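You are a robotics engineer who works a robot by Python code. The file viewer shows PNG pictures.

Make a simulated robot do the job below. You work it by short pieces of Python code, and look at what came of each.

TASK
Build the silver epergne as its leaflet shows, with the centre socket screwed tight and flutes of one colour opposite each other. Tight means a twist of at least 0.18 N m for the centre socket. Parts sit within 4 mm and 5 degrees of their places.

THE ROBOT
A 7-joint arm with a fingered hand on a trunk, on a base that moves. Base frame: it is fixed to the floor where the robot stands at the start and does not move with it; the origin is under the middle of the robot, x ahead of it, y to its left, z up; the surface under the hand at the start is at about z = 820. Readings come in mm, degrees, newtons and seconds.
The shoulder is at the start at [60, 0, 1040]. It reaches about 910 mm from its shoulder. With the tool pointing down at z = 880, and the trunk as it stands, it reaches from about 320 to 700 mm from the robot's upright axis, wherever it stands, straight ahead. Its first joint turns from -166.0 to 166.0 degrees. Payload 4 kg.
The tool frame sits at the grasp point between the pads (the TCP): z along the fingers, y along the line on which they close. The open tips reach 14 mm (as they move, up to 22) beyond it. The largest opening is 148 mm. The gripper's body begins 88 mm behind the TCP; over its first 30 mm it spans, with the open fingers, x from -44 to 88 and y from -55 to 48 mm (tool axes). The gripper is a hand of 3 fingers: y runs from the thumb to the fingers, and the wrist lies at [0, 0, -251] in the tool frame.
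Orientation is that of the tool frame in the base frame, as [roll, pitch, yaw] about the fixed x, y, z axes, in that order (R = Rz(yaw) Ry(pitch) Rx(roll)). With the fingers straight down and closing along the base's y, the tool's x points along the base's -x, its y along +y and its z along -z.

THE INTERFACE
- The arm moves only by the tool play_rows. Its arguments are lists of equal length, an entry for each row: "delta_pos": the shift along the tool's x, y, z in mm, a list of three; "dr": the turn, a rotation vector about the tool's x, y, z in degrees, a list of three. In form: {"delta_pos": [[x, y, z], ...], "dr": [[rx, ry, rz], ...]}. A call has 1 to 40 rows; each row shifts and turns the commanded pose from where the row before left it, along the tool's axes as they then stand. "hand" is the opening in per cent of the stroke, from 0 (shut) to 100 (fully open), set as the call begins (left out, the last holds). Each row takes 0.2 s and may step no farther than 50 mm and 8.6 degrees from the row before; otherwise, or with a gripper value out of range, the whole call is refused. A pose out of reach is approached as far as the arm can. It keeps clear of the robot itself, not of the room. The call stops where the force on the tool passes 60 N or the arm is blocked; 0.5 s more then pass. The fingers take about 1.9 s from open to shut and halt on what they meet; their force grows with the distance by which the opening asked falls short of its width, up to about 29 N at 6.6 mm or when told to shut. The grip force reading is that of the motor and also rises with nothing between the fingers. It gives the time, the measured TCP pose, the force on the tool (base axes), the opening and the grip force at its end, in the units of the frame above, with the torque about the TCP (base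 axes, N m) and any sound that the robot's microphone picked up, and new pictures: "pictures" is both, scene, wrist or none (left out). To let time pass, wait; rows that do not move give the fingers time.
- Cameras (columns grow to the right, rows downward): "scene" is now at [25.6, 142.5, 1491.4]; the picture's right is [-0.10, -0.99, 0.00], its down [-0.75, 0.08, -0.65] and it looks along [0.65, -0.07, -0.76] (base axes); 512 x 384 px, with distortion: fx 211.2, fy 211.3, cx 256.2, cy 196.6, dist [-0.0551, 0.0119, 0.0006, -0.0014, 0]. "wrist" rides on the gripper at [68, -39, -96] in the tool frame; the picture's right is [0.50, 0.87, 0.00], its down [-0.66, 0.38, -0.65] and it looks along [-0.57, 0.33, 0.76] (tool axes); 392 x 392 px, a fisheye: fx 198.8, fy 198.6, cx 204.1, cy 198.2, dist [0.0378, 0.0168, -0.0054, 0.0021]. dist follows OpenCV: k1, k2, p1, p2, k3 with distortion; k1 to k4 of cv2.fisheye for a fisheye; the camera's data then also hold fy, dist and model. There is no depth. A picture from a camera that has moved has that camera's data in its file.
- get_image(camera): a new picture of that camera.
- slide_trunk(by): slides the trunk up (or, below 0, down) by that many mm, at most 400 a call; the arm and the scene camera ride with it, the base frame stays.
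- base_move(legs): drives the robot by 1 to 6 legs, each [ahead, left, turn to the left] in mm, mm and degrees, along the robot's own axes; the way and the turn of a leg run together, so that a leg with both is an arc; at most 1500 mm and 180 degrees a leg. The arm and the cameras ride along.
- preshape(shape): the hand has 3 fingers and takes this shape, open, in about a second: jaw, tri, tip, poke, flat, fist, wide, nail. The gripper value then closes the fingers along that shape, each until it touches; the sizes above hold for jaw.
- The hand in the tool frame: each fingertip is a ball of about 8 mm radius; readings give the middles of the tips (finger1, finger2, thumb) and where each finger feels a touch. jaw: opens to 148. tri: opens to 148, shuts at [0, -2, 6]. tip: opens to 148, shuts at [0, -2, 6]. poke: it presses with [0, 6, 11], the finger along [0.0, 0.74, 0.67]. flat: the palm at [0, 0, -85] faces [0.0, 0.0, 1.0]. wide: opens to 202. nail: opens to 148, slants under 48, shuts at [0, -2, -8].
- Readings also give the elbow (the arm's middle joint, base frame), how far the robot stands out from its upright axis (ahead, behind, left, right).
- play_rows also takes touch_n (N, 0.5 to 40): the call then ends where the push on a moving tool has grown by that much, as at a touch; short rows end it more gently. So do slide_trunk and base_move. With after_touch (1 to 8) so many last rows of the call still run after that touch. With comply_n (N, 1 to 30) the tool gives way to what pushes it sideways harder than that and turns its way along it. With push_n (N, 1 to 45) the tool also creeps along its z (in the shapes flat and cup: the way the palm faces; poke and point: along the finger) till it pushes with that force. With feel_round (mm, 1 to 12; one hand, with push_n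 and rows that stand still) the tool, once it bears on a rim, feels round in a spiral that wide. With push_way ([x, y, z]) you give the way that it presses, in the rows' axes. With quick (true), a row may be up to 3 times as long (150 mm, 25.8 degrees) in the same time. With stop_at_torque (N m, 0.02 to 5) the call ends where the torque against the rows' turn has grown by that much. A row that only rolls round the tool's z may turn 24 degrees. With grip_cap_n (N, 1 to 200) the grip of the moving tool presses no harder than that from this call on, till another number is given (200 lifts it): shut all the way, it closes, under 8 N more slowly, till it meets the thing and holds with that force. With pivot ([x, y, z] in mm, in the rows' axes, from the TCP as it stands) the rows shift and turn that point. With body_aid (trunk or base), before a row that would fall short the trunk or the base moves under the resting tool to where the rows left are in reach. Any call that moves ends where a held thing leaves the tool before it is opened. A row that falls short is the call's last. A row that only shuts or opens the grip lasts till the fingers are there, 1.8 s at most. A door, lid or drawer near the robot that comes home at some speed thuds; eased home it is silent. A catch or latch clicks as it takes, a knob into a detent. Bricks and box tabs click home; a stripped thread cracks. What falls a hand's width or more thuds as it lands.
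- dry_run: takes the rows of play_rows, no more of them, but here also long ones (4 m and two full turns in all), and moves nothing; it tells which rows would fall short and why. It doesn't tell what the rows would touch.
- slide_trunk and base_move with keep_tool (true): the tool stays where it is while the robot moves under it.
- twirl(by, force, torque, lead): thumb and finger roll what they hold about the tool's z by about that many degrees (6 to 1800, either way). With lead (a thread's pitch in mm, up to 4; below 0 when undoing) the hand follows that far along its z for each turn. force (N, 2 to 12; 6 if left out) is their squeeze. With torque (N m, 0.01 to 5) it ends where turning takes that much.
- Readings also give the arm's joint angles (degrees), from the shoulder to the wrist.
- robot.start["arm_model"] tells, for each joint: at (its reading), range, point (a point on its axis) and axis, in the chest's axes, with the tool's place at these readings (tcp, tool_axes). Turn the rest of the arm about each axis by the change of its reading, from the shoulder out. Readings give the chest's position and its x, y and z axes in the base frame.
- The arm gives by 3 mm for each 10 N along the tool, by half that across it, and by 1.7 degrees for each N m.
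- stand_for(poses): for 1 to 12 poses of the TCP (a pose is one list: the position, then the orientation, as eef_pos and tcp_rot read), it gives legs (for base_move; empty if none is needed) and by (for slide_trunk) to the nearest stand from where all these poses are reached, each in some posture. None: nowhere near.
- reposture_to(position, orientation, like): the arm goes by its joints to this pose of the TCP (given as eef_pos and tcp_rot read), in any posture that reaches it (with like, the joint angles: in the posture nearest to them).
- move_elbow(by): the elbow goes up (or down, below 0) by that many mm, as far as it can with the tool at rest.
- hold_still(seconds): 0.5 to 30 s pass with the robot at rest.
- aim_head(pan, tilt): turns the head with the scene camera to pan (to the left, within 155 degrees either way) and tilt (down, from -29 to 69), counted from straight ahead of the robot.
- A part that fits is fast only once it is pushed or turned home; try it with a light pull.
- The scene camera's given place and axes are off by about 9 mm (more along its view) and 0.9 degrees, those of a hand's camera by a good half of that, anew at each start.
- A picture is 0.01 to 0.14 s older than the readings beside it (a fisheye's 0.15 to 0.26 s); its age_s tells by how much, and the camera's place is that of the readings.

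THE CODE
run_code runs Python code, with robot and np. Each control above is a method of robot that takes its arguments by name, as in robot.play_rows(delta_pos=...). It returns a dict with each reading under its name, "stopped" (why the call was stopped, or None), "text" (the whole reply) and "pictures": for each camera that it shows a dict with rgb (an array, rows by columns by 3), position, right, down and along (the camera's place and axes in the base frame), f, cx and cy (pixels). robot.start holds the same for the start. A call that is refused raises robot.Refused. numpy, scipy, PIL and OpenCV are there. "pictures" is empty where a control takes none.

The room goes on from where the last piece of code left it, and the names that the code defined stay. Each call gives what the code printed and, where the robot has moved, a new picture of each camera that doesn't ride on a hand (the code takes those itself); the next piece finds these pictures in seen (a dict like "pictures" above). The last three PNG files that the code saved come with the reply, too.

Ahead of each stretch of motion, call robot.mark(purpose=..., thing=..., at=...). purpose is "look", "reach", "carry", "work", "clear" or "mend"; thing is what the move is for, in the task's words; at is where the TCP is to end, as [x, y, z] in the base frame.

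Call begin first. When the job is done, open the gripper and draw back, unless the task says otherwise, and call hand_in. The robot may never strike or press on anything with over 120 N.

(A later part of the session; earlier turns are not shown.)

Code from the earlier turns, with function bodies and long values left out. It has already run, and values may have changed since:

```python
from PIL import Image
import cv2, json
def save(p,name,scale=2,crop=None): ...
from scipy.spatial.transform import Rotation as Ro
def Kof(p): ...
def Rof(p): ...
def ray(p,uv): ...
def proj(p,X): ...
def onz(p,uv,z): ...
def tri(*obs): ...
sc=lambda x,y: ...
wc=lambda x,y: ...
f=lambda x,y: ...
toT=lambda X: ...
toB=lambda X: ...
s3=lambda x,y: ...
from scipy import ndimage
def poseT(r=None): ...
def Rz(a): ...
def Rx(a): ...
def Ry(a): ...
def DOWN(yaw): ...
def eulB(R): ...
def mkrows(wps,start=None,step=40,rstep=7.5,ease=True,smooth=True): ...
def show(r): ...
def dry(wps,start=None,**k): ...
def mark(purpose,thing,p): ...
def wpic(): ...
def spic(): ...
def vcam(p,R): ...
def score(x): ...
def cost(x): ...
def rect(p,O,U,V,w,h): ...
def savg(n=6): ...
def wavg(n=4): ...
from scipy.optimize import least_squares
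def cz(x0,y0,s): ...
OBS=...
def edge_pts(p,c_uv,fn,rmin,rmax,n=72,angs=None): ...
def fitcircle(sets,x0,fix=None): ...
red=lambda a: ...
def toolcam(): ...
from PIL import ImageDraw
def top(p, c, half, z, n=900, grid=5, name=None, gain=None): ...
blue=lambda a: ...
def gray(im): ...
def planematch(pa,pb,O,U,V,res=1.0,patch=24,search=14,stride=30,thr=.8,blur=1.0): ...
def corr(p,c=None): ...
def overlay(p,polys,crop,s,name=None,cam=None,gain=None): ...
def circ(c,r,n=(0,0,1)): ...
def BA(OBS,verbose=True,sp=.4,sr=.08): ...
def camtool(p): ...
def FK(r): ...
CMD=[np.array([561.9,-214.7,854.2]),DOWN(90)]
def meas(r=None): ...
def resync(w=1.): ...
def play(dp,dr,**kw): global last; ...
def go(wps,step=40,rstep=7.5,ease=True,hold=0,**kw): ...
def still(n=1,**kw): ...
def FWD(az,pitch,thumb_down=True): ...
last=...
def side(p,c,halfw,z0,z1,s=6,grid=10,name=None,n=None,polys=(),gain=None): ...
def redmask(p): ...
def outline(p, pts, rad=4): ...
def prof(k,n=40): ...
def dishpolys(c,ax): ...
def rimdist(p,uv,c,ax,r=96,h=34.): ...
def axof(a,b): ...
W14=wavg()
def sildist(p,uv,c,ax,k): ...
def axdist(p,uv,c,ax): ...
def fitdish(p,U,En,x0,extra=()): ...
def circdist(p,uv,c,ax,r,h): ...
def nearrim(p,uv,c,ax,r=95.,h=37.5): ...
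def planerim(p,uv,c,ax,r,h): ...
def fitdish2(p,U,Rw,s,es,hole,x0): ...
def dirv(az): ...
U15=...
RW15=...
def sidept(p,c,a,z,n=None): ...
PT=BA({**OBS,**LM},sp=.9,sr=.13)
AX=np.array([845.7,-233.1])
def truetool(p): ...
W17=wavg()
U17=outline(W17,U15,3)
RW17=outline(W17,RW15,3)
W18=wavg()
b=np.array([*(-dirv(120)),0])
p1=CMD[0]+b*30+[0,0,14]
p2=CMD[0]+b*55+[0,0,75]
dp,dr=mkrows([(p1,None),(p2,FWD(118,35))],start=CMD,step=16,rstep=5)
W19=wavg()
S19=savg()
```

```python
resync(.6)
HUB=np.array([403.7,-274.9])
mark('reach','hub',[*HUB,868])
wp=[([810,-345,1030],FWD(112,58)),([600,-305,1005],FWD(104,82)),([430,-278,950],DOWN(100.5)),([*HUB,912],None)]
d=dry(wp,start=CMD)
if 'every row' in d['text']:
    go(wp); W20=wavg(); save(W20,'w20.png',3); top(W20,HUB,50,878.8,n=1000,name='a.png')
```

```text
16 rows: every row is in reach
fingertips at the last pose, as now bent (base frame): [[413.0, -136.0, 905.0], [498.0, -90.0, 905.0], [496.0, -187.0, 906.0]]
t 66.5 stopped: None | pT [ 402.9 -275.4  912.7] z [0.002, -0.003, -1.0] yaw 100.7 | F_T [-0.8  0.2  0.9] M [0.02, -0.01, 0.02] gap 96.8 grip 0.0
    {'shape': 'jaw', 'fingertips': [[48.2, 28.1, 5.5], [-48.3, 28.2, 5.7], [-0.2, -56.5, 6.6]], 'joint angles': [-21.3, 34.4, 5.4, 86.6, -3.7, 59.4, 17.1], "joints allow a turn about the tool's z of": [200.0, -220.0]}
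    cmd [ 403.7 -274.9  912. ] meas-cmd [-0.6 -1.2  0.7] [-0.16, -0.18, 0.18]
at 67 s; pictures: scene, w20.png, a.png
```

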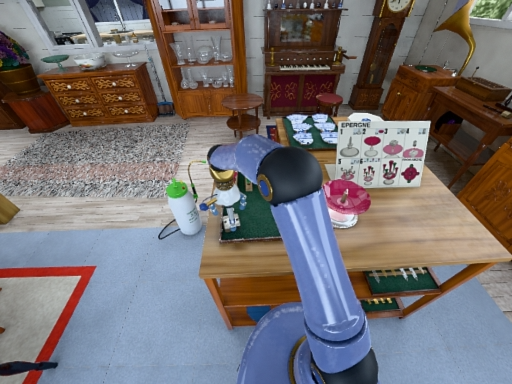

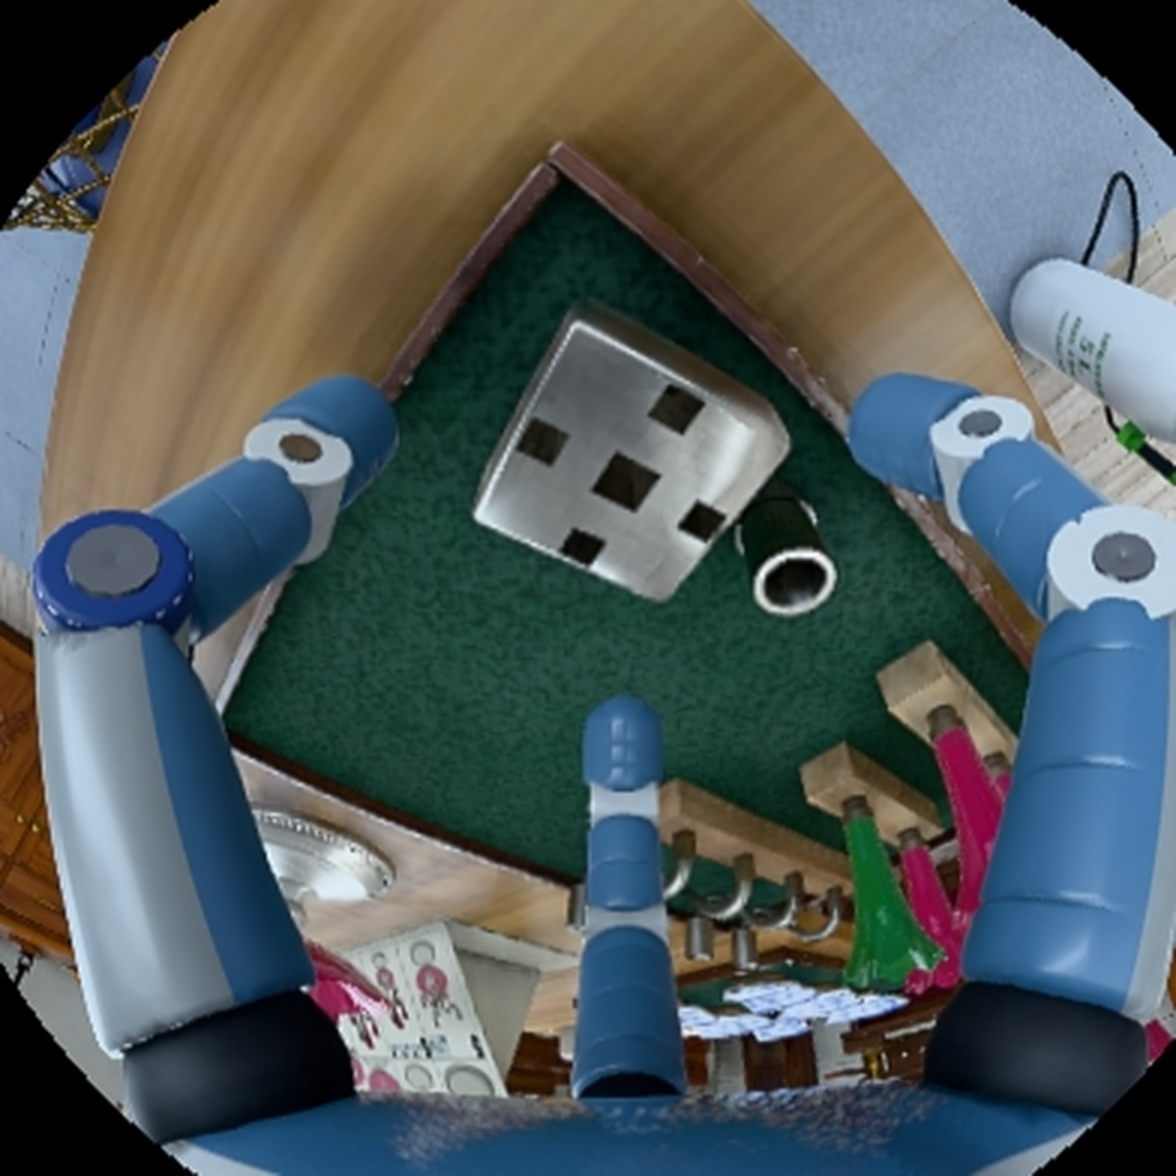

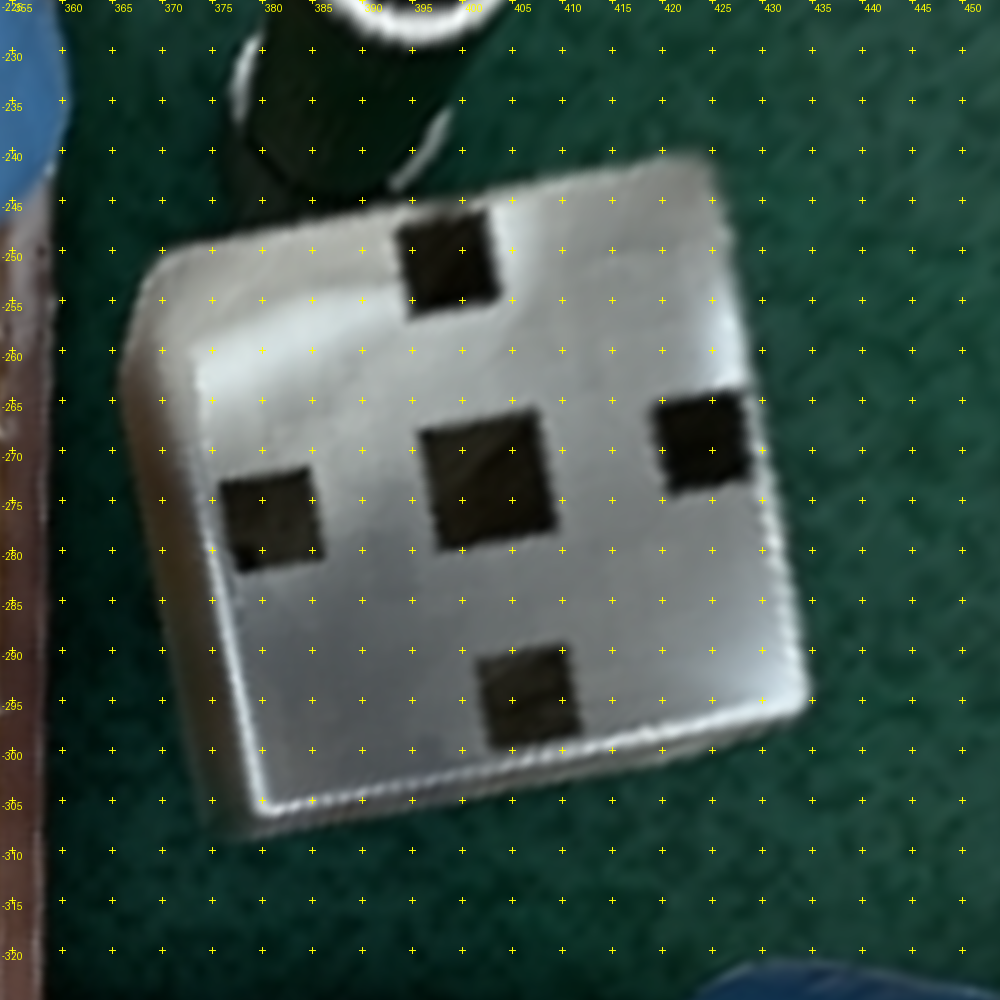

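```python
def holes(p,guess,rad=9,thr=None):
    g=gray(p['rgb']); out=[]
    for (x,y) in guess:
        s=4; x0,y0=int(round(x))-rad-4,int(round(y))-rad-4; n=2*(rad+4)+1
        P_=cv2.resize(g[y0:y0+n,x0:x0+n],None,fx=s,fy=s,interpolation=cv2.INTER_CUBIC)
        cx_,cy_=int((x-x0+.5)*s),int((y-y0+.5)*s); dark=np.median(P_[cy_-6:cy_+7,cx_-6:cx_+7]); bright=np.percentile(P_,70)
        lab,_=ndimage.label(ndimage.binary_opening(P_<(thr or (dark+.4*(bright-dark))),iterations=3)); m=lab==lab[cy_,cx_]
        yy_,xx_=np.nonzero(m); out.append((x0+(xx_.mean()+.5)/s-.5,y0+(yy_.mean()+.5)/s-.5,m.sum()/s/s))
    return np.array(out)
HM=np.array([[0,0,0],[-22,0,0],[0,22,0],[22,0,0],[0,-22,0.]])
def hubfit(p,uv,c0,yaw0,idx=range(5),fixz=None,tiltprior=3.):
    C=corr(p); M=HM[list(idx)]
    def R_(x): return Ro.from_rotvec([x[4],x[5],0],degrees=True).as_matrix()@Rz(x[3])
    def fun(x):
        o=[((proj(C,toB(x[:3]+M@R_(x).T))-uv)/.2).ravel(),x[4:]/tiltprior]
        if fixz is not None: o.append([(x[2]-fixz)/.1])
        return np.concatenate(o)
    o=least_squares(fun,[*c0,yaw0,0,0]); print('hub',np.round(o.x,2).tolist(),'res',np.round(o.fun[:2*len(M)]*.2,2).tolist()); return o.x[:3],R_(o.x)
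h20=holes(W20,[wc(626,481),wc(677,409),wc(702,521),wc(582,546),wc(542,442)],rad=11); print(h20)
hubfit(W20,h20[:,:2],[403,-274,879],10)
for k,uv in zip(['hubC','hubH1','hubH2','hubH3','hubH4'],h20): OBS[k].append((W20,uv[:2]))
OBS['sock'].append((W20,wc(795,581)))
pg=np.array([403.3,-273.3,873.]); pg[:2]-=3*dirv(100.4)
go([([*pg[:2],895],DOWN(100.4)),(pg,None)],step=12)
still(1,hand=0,grip_cap_n=22)
W21=wavg(); save(W21,'w21.png',3)
```

```text
[[207.9 160.2 244.9]
 [225.  135.7 179.5]
 [233.6 173.5 118.3]
 [193.6 181.8 103.4]
 [180.2 146.7 156.8]]
hub [402.15, -273.36, 879.37, 10.74, 0.37, 0.94] res [0.19, 0.1, -0.08, 0.07, -0.01, -0.1, -0.05, 0.05, -0.05, -0.12]
t 67.9 stopped: None | pT [ 403.1 -276.3  872. ] z [0.002, -0.003, -1.0] yaw 100.7 | F_T [-0.2 -0.6 -0.2] M [-0.03, 0.04, -0.02] gap 96.8 grip 0.0
    {'shape': 'jaw', 'fingertips': [[48.2, 28.1, 5.5], [-48.3, 28.2, 5.7], [-0.2, -56.5, 6.6]], 'joint angles': [-21.4, 37.5, 5.2, 89.2, -4.0, 53.7, 17.2], "joints allow a turn about the tool's z of": [200.0, -230.0]}
    cmd [ 403.8 -276.3  873. ] meas-cmd [-0.5 -0.9 -1.2] [-0.18, -0.14, 0.35]
t 70.4 stopped: None | pT [ 403.1 -276.3  871.6] z [0.002, -0.003, -1.0] yaw 100.7 | F_T [-0.7 -0.1  0. ] M [-0.04, 0.05, -0.02] gap 55.5 grip 22.2
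    {'mean force': [0.09, -0.07, 0.01], 'shape': 'jaw', 'fingertips': [[35.3, 17.8, 5.2], [-34.5, 17.3, 5.5], [-0.4, -28.9, 3.8]], 'touch': [[29.6, 18.2, 4.6], [-28.7, 17.0, 4.0], [0.2, -23.8, 3.5]], 'joint angles': [-21.4, 37.5, 5.2, 89.2, -4.0, 53.6, 17.2], "joints allow a turn about the tool's z of": [200.0, -230.0]}
    cmd [ 403.8 -276.3  873. ] meas-cmd [-0.6 -0.7 -1.4] [-0.13, -0.12, 0.35]
at 70 s; pictures: scene, w21.png
```

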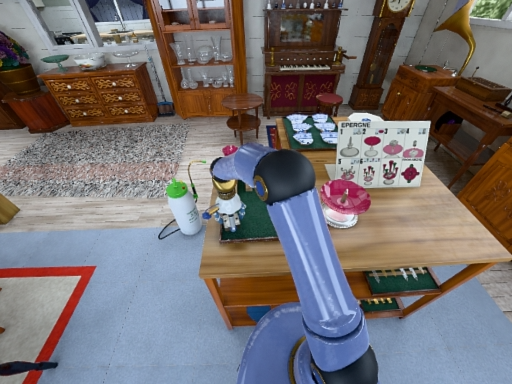

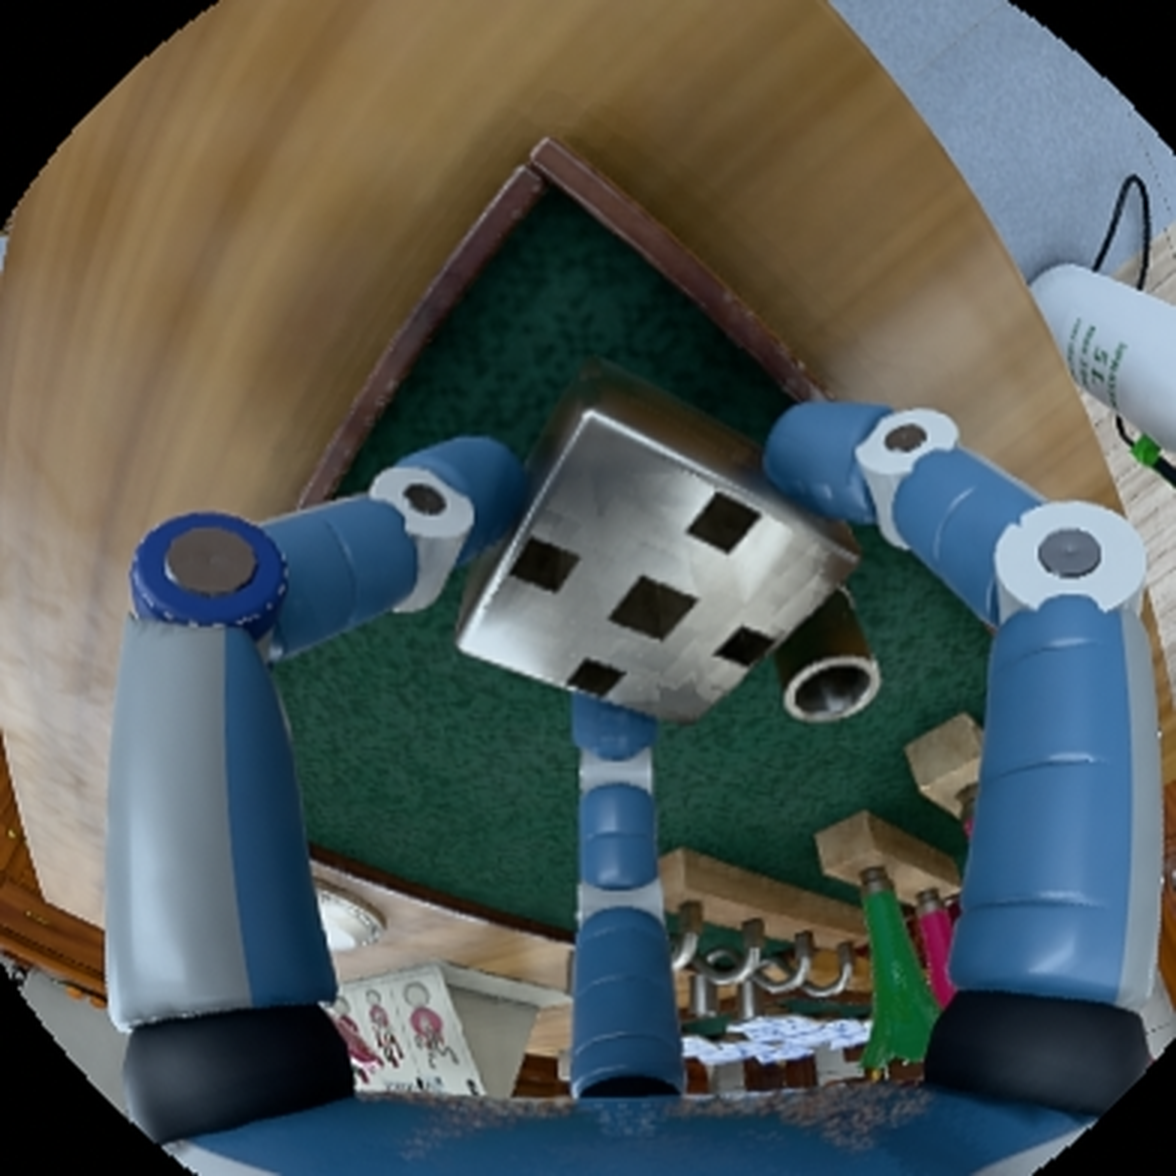

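```python
h21=holes(W21,[wc(653,608),wc(724,522),wc(744,647),wc(595,678),wc(542,566)],rad=14); print(h21)
c,R=hubfit(W21,h21[:,:2],[403,-272,879],10); pt,Rt=truetool(W21); print('in tool',Rt.T@(c-pt),np.round(Ro.from_matrix(Rt.T@R@Rz(90)@DOWN(90).T@np.eye(3)).as_rotvec(degrees=True),2))
import matplotlib; matplotlib.use('Agg'); import matplotlib.pyplot as plt
fig,axs=plt.subplots(2,6,figsize=(18,9),gridspec_kw=dict(height_ratios=[2.2,1]))
for i,(nm,z0,z1) in enumerate([('W5',915,938),('W6',905,935),('W15',910,940),('W16',930,942),('W19',912,935),('W3',905,935)]):
    p=eval(nm); cp=toT(corr(p)['position']); n=AX-cp[:2]; az=np.degrees(np.arctan2(n[1],n[0])); n/=np.linalg.norm(n); rt=np.array([n[1],-n[0],0])
    im=rect(corr(p),np.array([*AX,975.])-rt*16,rt*32,np.array([0,0,-90.]),321,901)
    axs[0,i].imshow(im,extent=[-16,16,885,975]); axs[0,i].set_title(f'{nm} az {az:.1f}')
    pr=im[(975-z1)*10:(975-z0)*10].astype(float).mean(0); x=np.linspace(-16,16,321)
    for k,cc in enumerate('rgb'): axs[1,i].plot(x,pr[:,k],cc)
    axs[1,i].set_xticks(range(-14,15,2)); axs[1,i].tick_params(labelsize=6); axs[1,i].grid()
plt.tight_layout(); plt.savefig('a.png',dpi=90)
```

```text
[[216.8 202.4 345.8]
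 [240.8 173.7 270.9]
 [253.8 221.2 473.9]
 [198.1 225.5 133.2]
 [180.7 187.8 245.8]]
hub [399.58, -273.29, 884.6, 13.79, 5.49, 5.67] res [0.99, 1.45, 0.33, 0.62, -1.6, -1.21, 1.68, 0.99, -1.37, -1.85]
in tool [  3.4   5.8 -13.6] [ -8.8  -1.8 -93. ]
Traceback (most recent call last):
  File "code52", line 4, in <module>
    import matplotlib; matplotlib.use('Agg'); import matplotlib.pyplot as plt
    ^^^^^^^^^^^^^^^^^
ModuleNotFoundError: No module named 'matplotlib'
at 70 s; pictures: none, as the robot has not moved
```

```python
def hubedges(sel=range(5),hw=(6.15,4.65)):
    P_=[];N_=[]
    for i in sel:
        h=hw[0] if i==0 else hw[1]
        for a in range(4):
            n=Rz(90*a)@[1,0,0]; t=Rz(90*a)@[0,1,0]
            for s in (-.55,0,.55): P_.append(HM[i]+n*h+t*h*s); N_.append(n)
    return np.array(P_),np.array(N_)
def hubfit2(p,c0,yaw0,sel=range(5),tiltprior=3.,fixz=None,verbose=True):
    C=corr(p); g=gray(p['rgb']); P_,N_=hubedges(sel); x=np.array([*c0,yaw0,0,0,0.])
    def R_(x): return Ro.from_rotvec([x[4],x[5],0],degrees=True).as_matrix()@Rz(x[3])
    T_=np.cross([0,0,1.],N_)
    for rng_ in (2.5,1.5,1.2):
        R=R_(x); ts=np.arange(-rng_,rng_+.01,.05); X=x[:3]+(P_[:,None]+N_[:,None]*ts[None,:,None])@R.T
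        uv=proj(C,toB(X.reshape(-1,3))); v=ndimage.map_coordinates(g,[uv[:,1],uv[:,0]],order=3).reshape(len(P_),-1)
        d=ndimage.gaussian_filter1d(v,4,order=1,axis=1,mode='nearest'); i=d.argmax(1); w=np.clip(d.max(1)/np.median(d.max(1)),0,1)*((i>1)&(i<len(ts)-2))
        obs=uv.reshape(len(P_),-1,2)[np.arange(len(P_)),i]
        def fun(x):
            R=R_(x); Q=x[:3]+(P_+N_*x[6])@R.T; a=proj(C,toB(Q)); t=proj(C,toB(Q+T_@R.T))-a; t/=np.linalg.norm(t,axis=1)[:,None]
            e=(obs-a); o=[(e[:,0]*t[:,1]-e[:,1]*t[:,0])*w/.25,x[4:6]/tiltprior,[x[6]/.3]]
            if fixz is not None: o.append([(x[2]-fixz)/.1])
            return np.concatenate(o)
        o=least_squares(fun,x,loss='soft_l1'); x=o.x
    if verbose: print('hub',np.round(x,2).tolist(),'rms px',np.round(np.std(o.fun[:len(P_)])*.25,2))
    return x[:3],R_(x)
hubfit2(W20,[402.2,-273.4,879.3],10.5)
c0=toT(onz(corr(W21),h21[0,:2],879.)); c,R=hubfit2(W21,c0,10.5); pt,Rt=truetool(W21); print('tool',pt,'in tool',Rt.T@(c-pt),np.round(Rt.T@R,3).tolist())
def stemplot(views,name='a.png',half=16,zr=(885,975)):
    cols=[]
    for nm,z0,z1 in views:
        p=eval(nm); cp=toT(corr(p)['position']); n=AX-cp[:2]; az=np.degrees(np.arctan2(n[1],n[0])); n/=np.linalg.norm(n); rt=np.array([n[1],-n[0],0])
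        W_=half*16; im=rect(corr(p),np.array([*AX,zr[1]])-rt*half,rt*2*half,np.array([0,0,zr[0]-zr[1]]),W_+1,(zr[1]-zr[0])*8+1)
        pr=im[(zr[1]-z1)*8:(zr[1]-z0)*8].astype(float).mean(0)
        I=Image.new('RGB',(W_+5,im.shape[0]+270),'white'); I.paste(Image.fromarray(im),(0,0)); D=ImageDraw.Draw(I); D.text((3,3),f'{nm} az {az:.1f}',fill='yellow')
        for a in range(-half,half+1,2):
            D.line([(a+half)*8,im.shape[0],(a+half)*8,I.height],fill=(200,200,200))
            if a%4==0: D.text(((a+half)*8-4,I.height-11),str(a),fill='black')
        for k,cc in enumerate(['red','green','blue']): D.line([(j,I.height-12-pr[j,k]) for j in range(len(pr))],fill=cc)
        cols.append(np.array(I))
    Image.fromarray(np.hstack(cols)).save(name)
stemplot([('W5',915,938),('W6',905,935),('W15',910,940),('W16',930,942),('W19',912,935),('W3',905,935)])
```

```text
hub [402.29, -273.23, 879.35, 10.59, -0.01, 0.71, 0.02] rms px 0.14
hub [402.26, -270.98, 879.81, 10.55, -2.19, -0.17, 0.03] rms px 0.15
tool [ 404.  -278.3  871. ] in tool [ 0.3  7.5 -8.8] [[-1.0, -0.001, -0.005], [-0.001, 0.999, 0.036], [0.005, 0.036, -0.999]]
at 70 s; pictures: a.png
```

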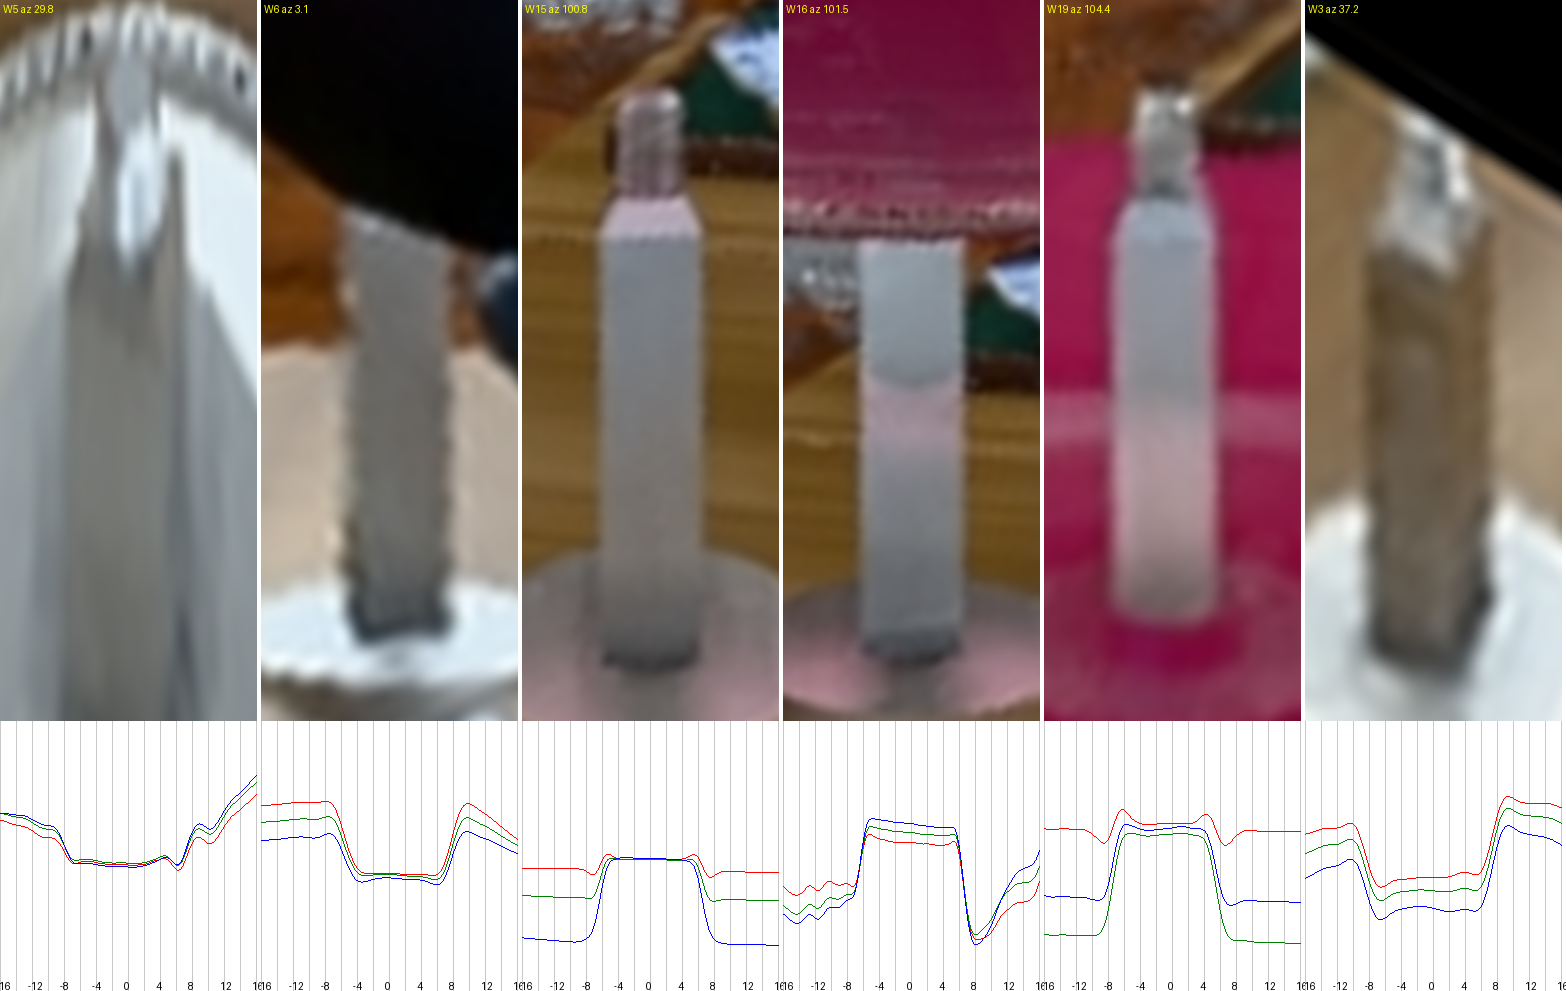

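```python
AX=np.array([845.6,-233.5]); PHI=10.6
def hubpose(p,prev=None):
    pt,Rt=truetool(p); c=pt+Rt@HT[0]; R=Rt@HT[1]; c,R=hubfit2(p,c,np.degrees(np.arctan2(R[1,0],R[0,0])))
    HT[0]=Rt.T@(c-pt); HT[1]=Rt.T@R; print('tool',pt,'in tool',np.round(HT[0],2).tolist(),np.round(HT[1],3).tolist()); return c,R
HT=[Rt.T@(c-pt),Rt.T@R]
def hubtarget(ztop,yaw=None,xy=None):
    R=Rz(PHI if yaw is None else yaw)@HT[1].T; return np.array([*(AX if xy is None else xy),ztop])-R@HT[0],R
pH,RH=hubtarget(1028)
mark('carry','hub',pH-[0,0,74])
wp=[(CMD[0]+[0,0,25],None),([450,-272,950],None),([600,-260,1010],RH),([780,-243,1026],RH),(pH,RH)]
go(wp,step=32,hold=3); print(toT(last['mean force']))
W22=wavg(); save(W22,'w22.png',3); c,R=hubpose(W22)
S22=savg(); save(S22,'s22.png',10,(300,140,400,240))
```

```text
t 74.9 stopped: None | pT [ 848.  -240.4 1016.7] z [0.0, 0.036, -0.999] yaw 100.9 | F_T [-0.2 -0.3 -2.8] M [-0.03, -0.0, 0.02] gap 54.3 grip 22.3
    {'mean force': [-0.03, -0.2, -2.16], 'shape': 'jaw', 'fingertips': [[34.8, 19.0, 4.8], [-33.7, 18.9, 4.7], [0.3, -27.7, 4.6]], 'touch': [[30.1, 19.3, 5.5], [-28.8, 18.5, 4.7], [-0.1, -21.9, 5.4]], 'joint angles': [22.8, 34.1, -3.2, 67.7, 2.8, 76.4, -36.8], "joints allow a turn about the tool's z of": [230.0, -150.0]}
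    cmd [ 847.3 -240.5 1018.9] meas-cmd [ 0.4  0.  -1.6] [-0.04, -0.07, 0.23]
[-0.1 -0.2 -2.2]
hub [847.1, -230.54, 1026.57, 11.23, -0.15, -0.15, 0.02] rms px 0.16
tool [ 849.5 -239.9 1017.6] in tool [0.53, 10.01, -8.64] [[-1.0, 0.008, -0.005], [0.007, 0.999, 0.039], [0.006, 0.039, -0.999]]
at 75 s; pictures: scene, w22.png, s22.png
```

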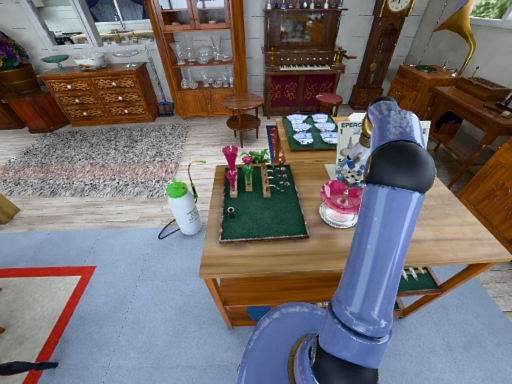

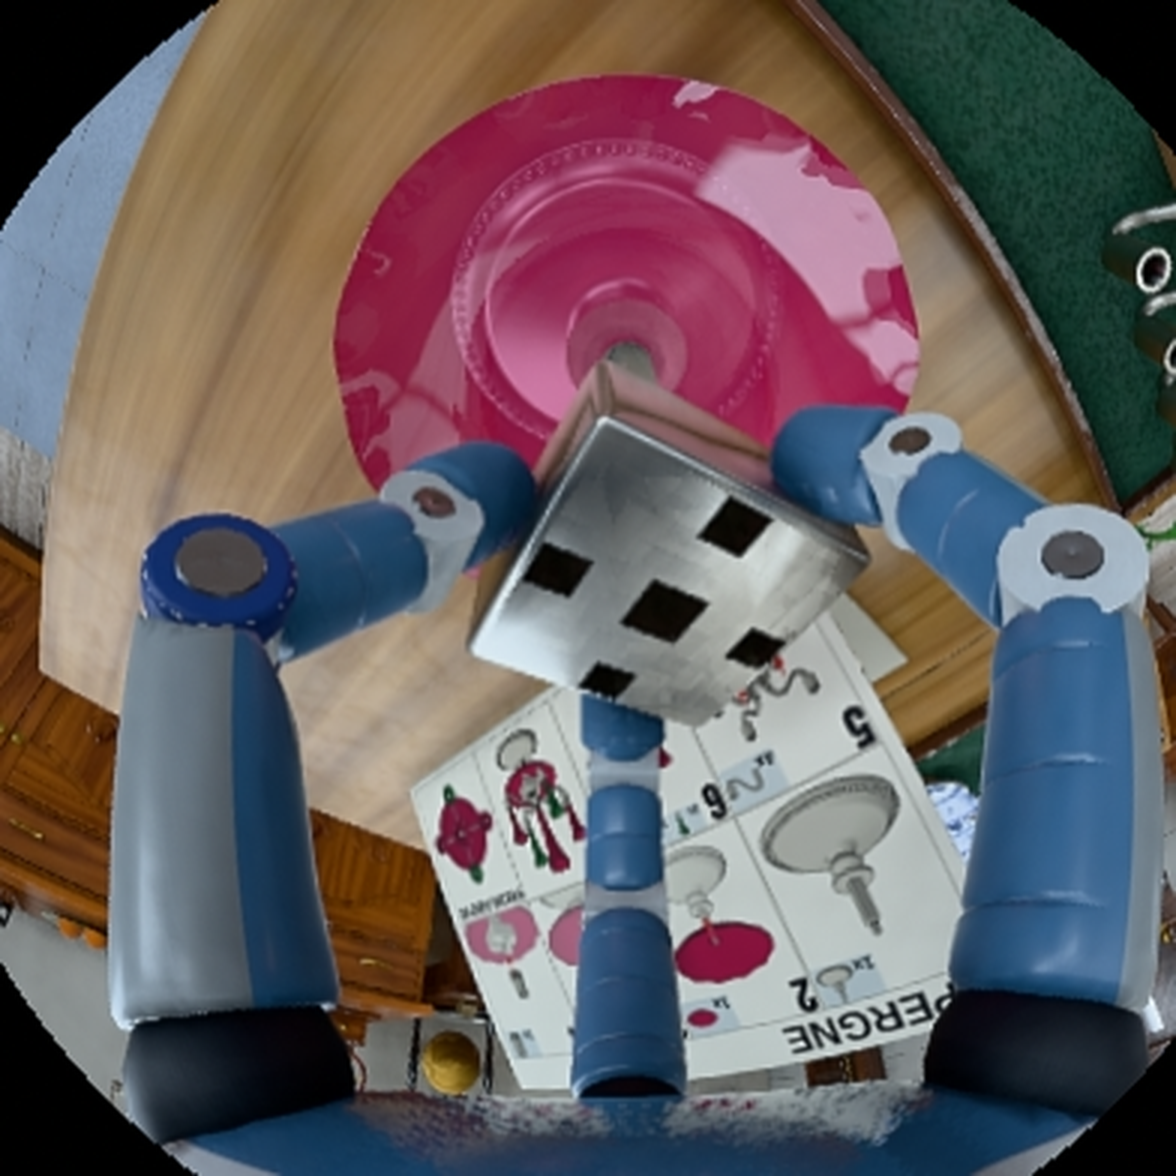

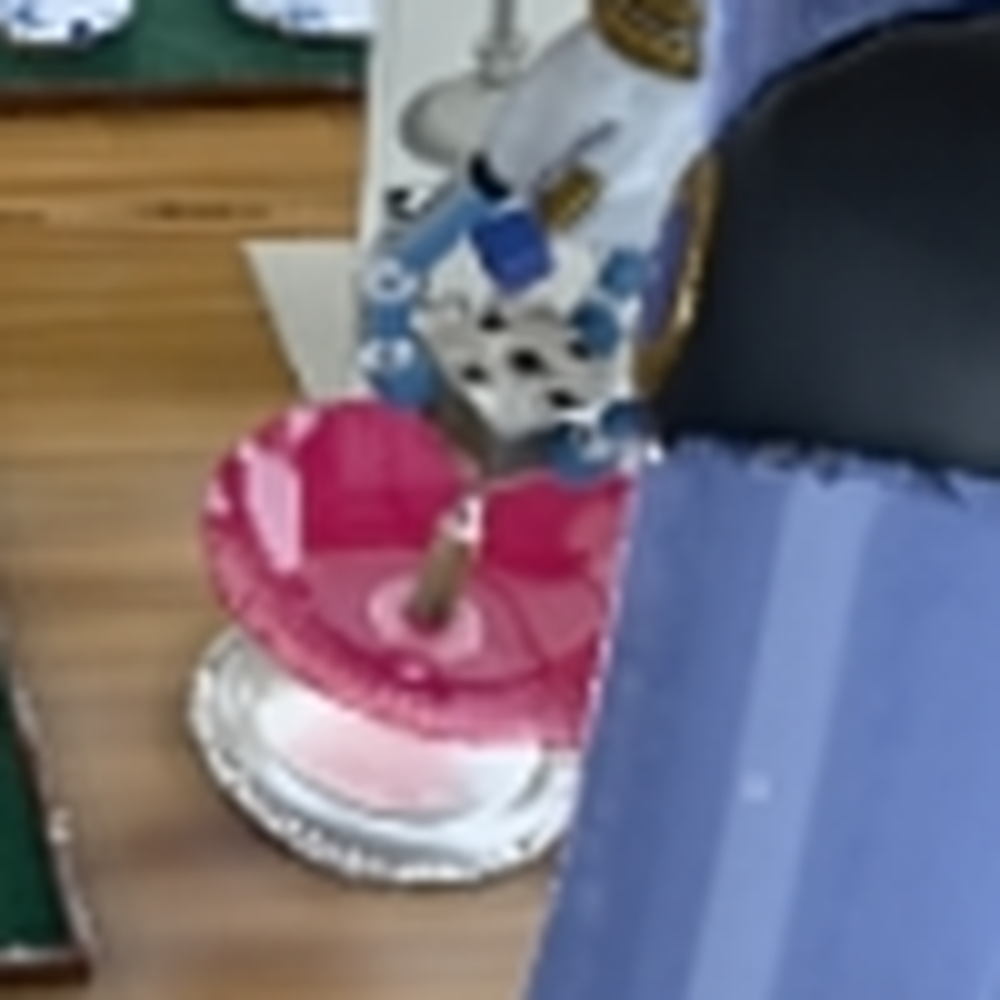

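```python
def circedge(p,c,r,angs,fn,sign=1,rng=3.):
    C=corr(p); im=fn(p['rgb'].astype(float)); ts=np.arange(-rng,rng,.05); out=[]
    for a in np.radians(angs):
        uv=proj(C,toB(np.array(c)+(r+ts)[:,None]*np.array([np.cos(a),np.sin(a),0]))); v=ndimage.map_coordinates(im,[uv[:,1],uv[:,0]],order=3)
        d=sign*ndimage.gaussian_filter1d(v,6,order=1,mode='nearest'); out.append(uv[d.argmax()])
    return np.array(out)
top(W22,AX,35,895.8,n=800,name='a.png',gain='auto')
top(W22,AX,95,828.3,n=950,grid=10,name='b.png',gain='auto')
print(toT(onz(corr(W22),wc(1157,270),886.2)),PT['cup1'])
```

```text
[645.1 -93.9 886.2] [646.2 -95.6 886.2]
at 75 s; pictures: a.png, b.png
```

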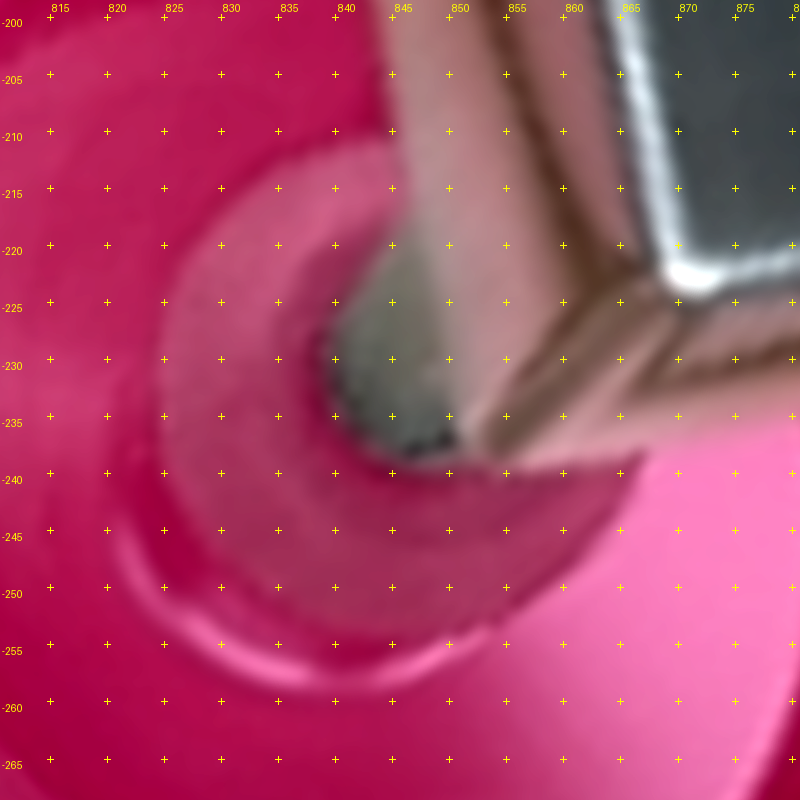

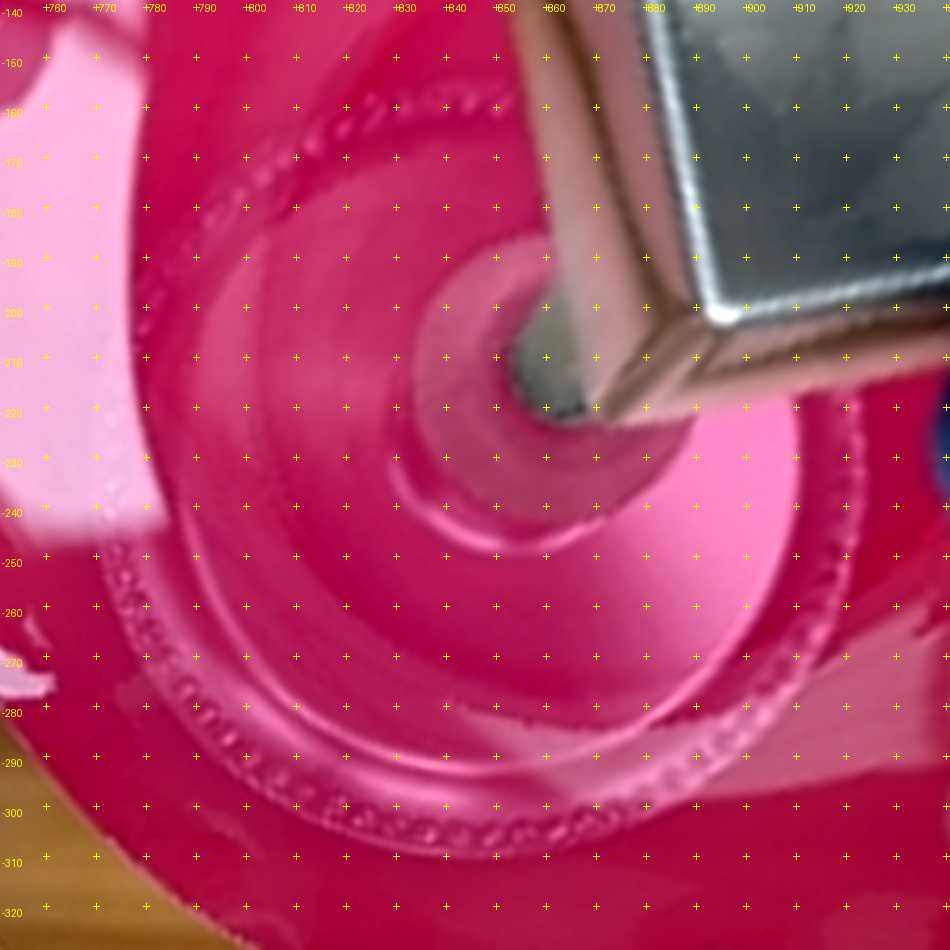

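```python
p1=CMD[0]+[-.8,-2.1,0]; R1=Rz(-.6)@CMD[1]; zH0=CMD[0][2]
go([(p1-[0,0,6],R1),(p1-[0,0,76],R1)],step=5,touch_n=3.5,grip_cap_n=18)
W23=wavg(); save(W23,'w23.png',3); c,R=hubpose(W23)
```

```text
t 79.0 stopped: stopped in row 17: the force on the tool changed by as much as was asked; the commanded pose now lies on the row's line, as far along as the tool got | pT [ 846.5 -241.5  943.6] z [-0.001, 0.037, -0.999] yaw 100.4 | F_T [ 0.1  0.5 -0.9] M [-0.06, 0.04, -0.02] gap 54.1 grip 18.3
    {'shape': 'jaw', 'fingertips': [[35.3, 20.6, 4.5], [-35.1, 20.1, 4.7], [0.3, -27.7, 4.6]], 'touch': [[29.6, 19.6, 5.0], [-28.2, 20.5, 5.6], [0.2, -22.0, 4.7]], 'joint angles': [22.7, 36.5, -3.1, 77.0, 3.0, 64.8, -36.7], "joints allow a turn about the tool's z of": [240.0, -170.0], 'stopped in row 17': "the force on the tool changed by as much as was asked; the commanded pose now lies on the row's line, as far along as the tool got"}
    cmd [ 846.5 -242.6  942.9] meas-cmd [-0.2  0.3  0.7] [-0.05, -0.01, 0.34]
    resynced
hub [845.42, -234.16, 951.31, 10.37, 0.14, 0.32, 0.01] rms px 0.17
tool [ 847.6 -243.9  942.4] in tool [0.38, 10.28, -8.59] [[-1.0, 0.002, -0.011], [0.001, 1.0, 0.03], [0.011, 0.03, -0.999]]
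at 79 s; pictures: scene, w23.png
```

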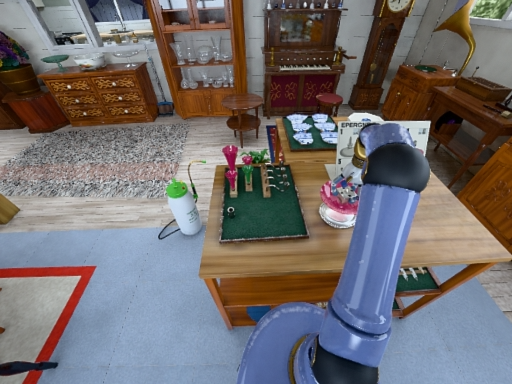

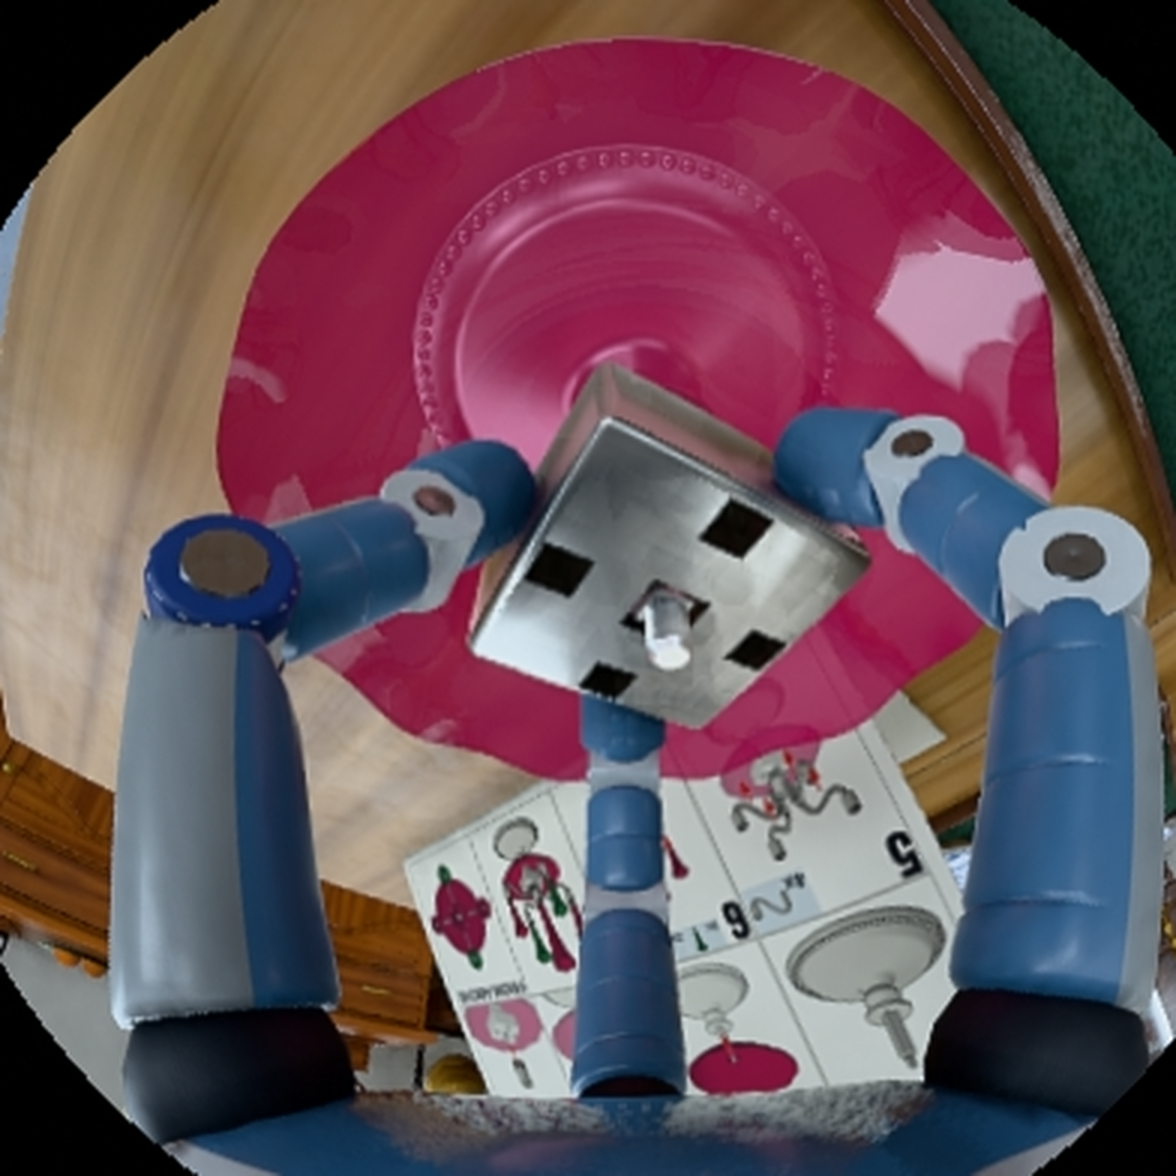

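```python
pu=CMD[0]+[-10,0,62]
mark('clear','hub',pu)
dp,dr=mkrows([(CMD[0]+[0,2,25],None),(pu,DOWN(100.5))],start=CMD,step=18)
play([[0,0,0]]*2+dp,[[0,0,0]]*2+dr,hand=62)
W24=wavg(); save(W24,'w24.png',3)
c24,R24=hubfit2(W24,[845.5,-233.6,951.6],10.4,sel=[1,2,3,4])
SK=np.array([400.8,-209.5])
Image.fromarray(np.hstack([np.array(side(p,SK,25,815,885,s=10,grid=5,gain=.7)) for p in (W14,W20,W21)])).save('a.png')
```

```text
t 81.9 stopped: None | pT [ 835.7 -242.1 1007. ] z [-0.001, -0.002, -1.0] yaw 100.4 | F_T [ 0.1 -0.7 -0.2] M [-0.03, -0.01, 0.04] gap 93.6 grip 0.1
    {'shape': 'jaw', 'fingertips': [[46.3, 26.2, 6.2], [-47.9, 26.6, 6.3], [-0.8, -54.5, 5.4]], 'joint angles': [21.2, 34.8, -3.4, 68.4, 1.9, 76.9, -34.7], "joints allow a turn about the tool's z of": [230.0, -150.0]}
    cmd [ 836.4 -242.3 1005.6] meas-cmd [-0.6  0.1  1.5] [-0.1, 0.01, -0.12]
hub [844.15, -233.89, 952.26, 10.21, -0.68, 0.5, -0.05] rms px 0.16
at 82 s; pictures: scene, w24.png, a.png
```

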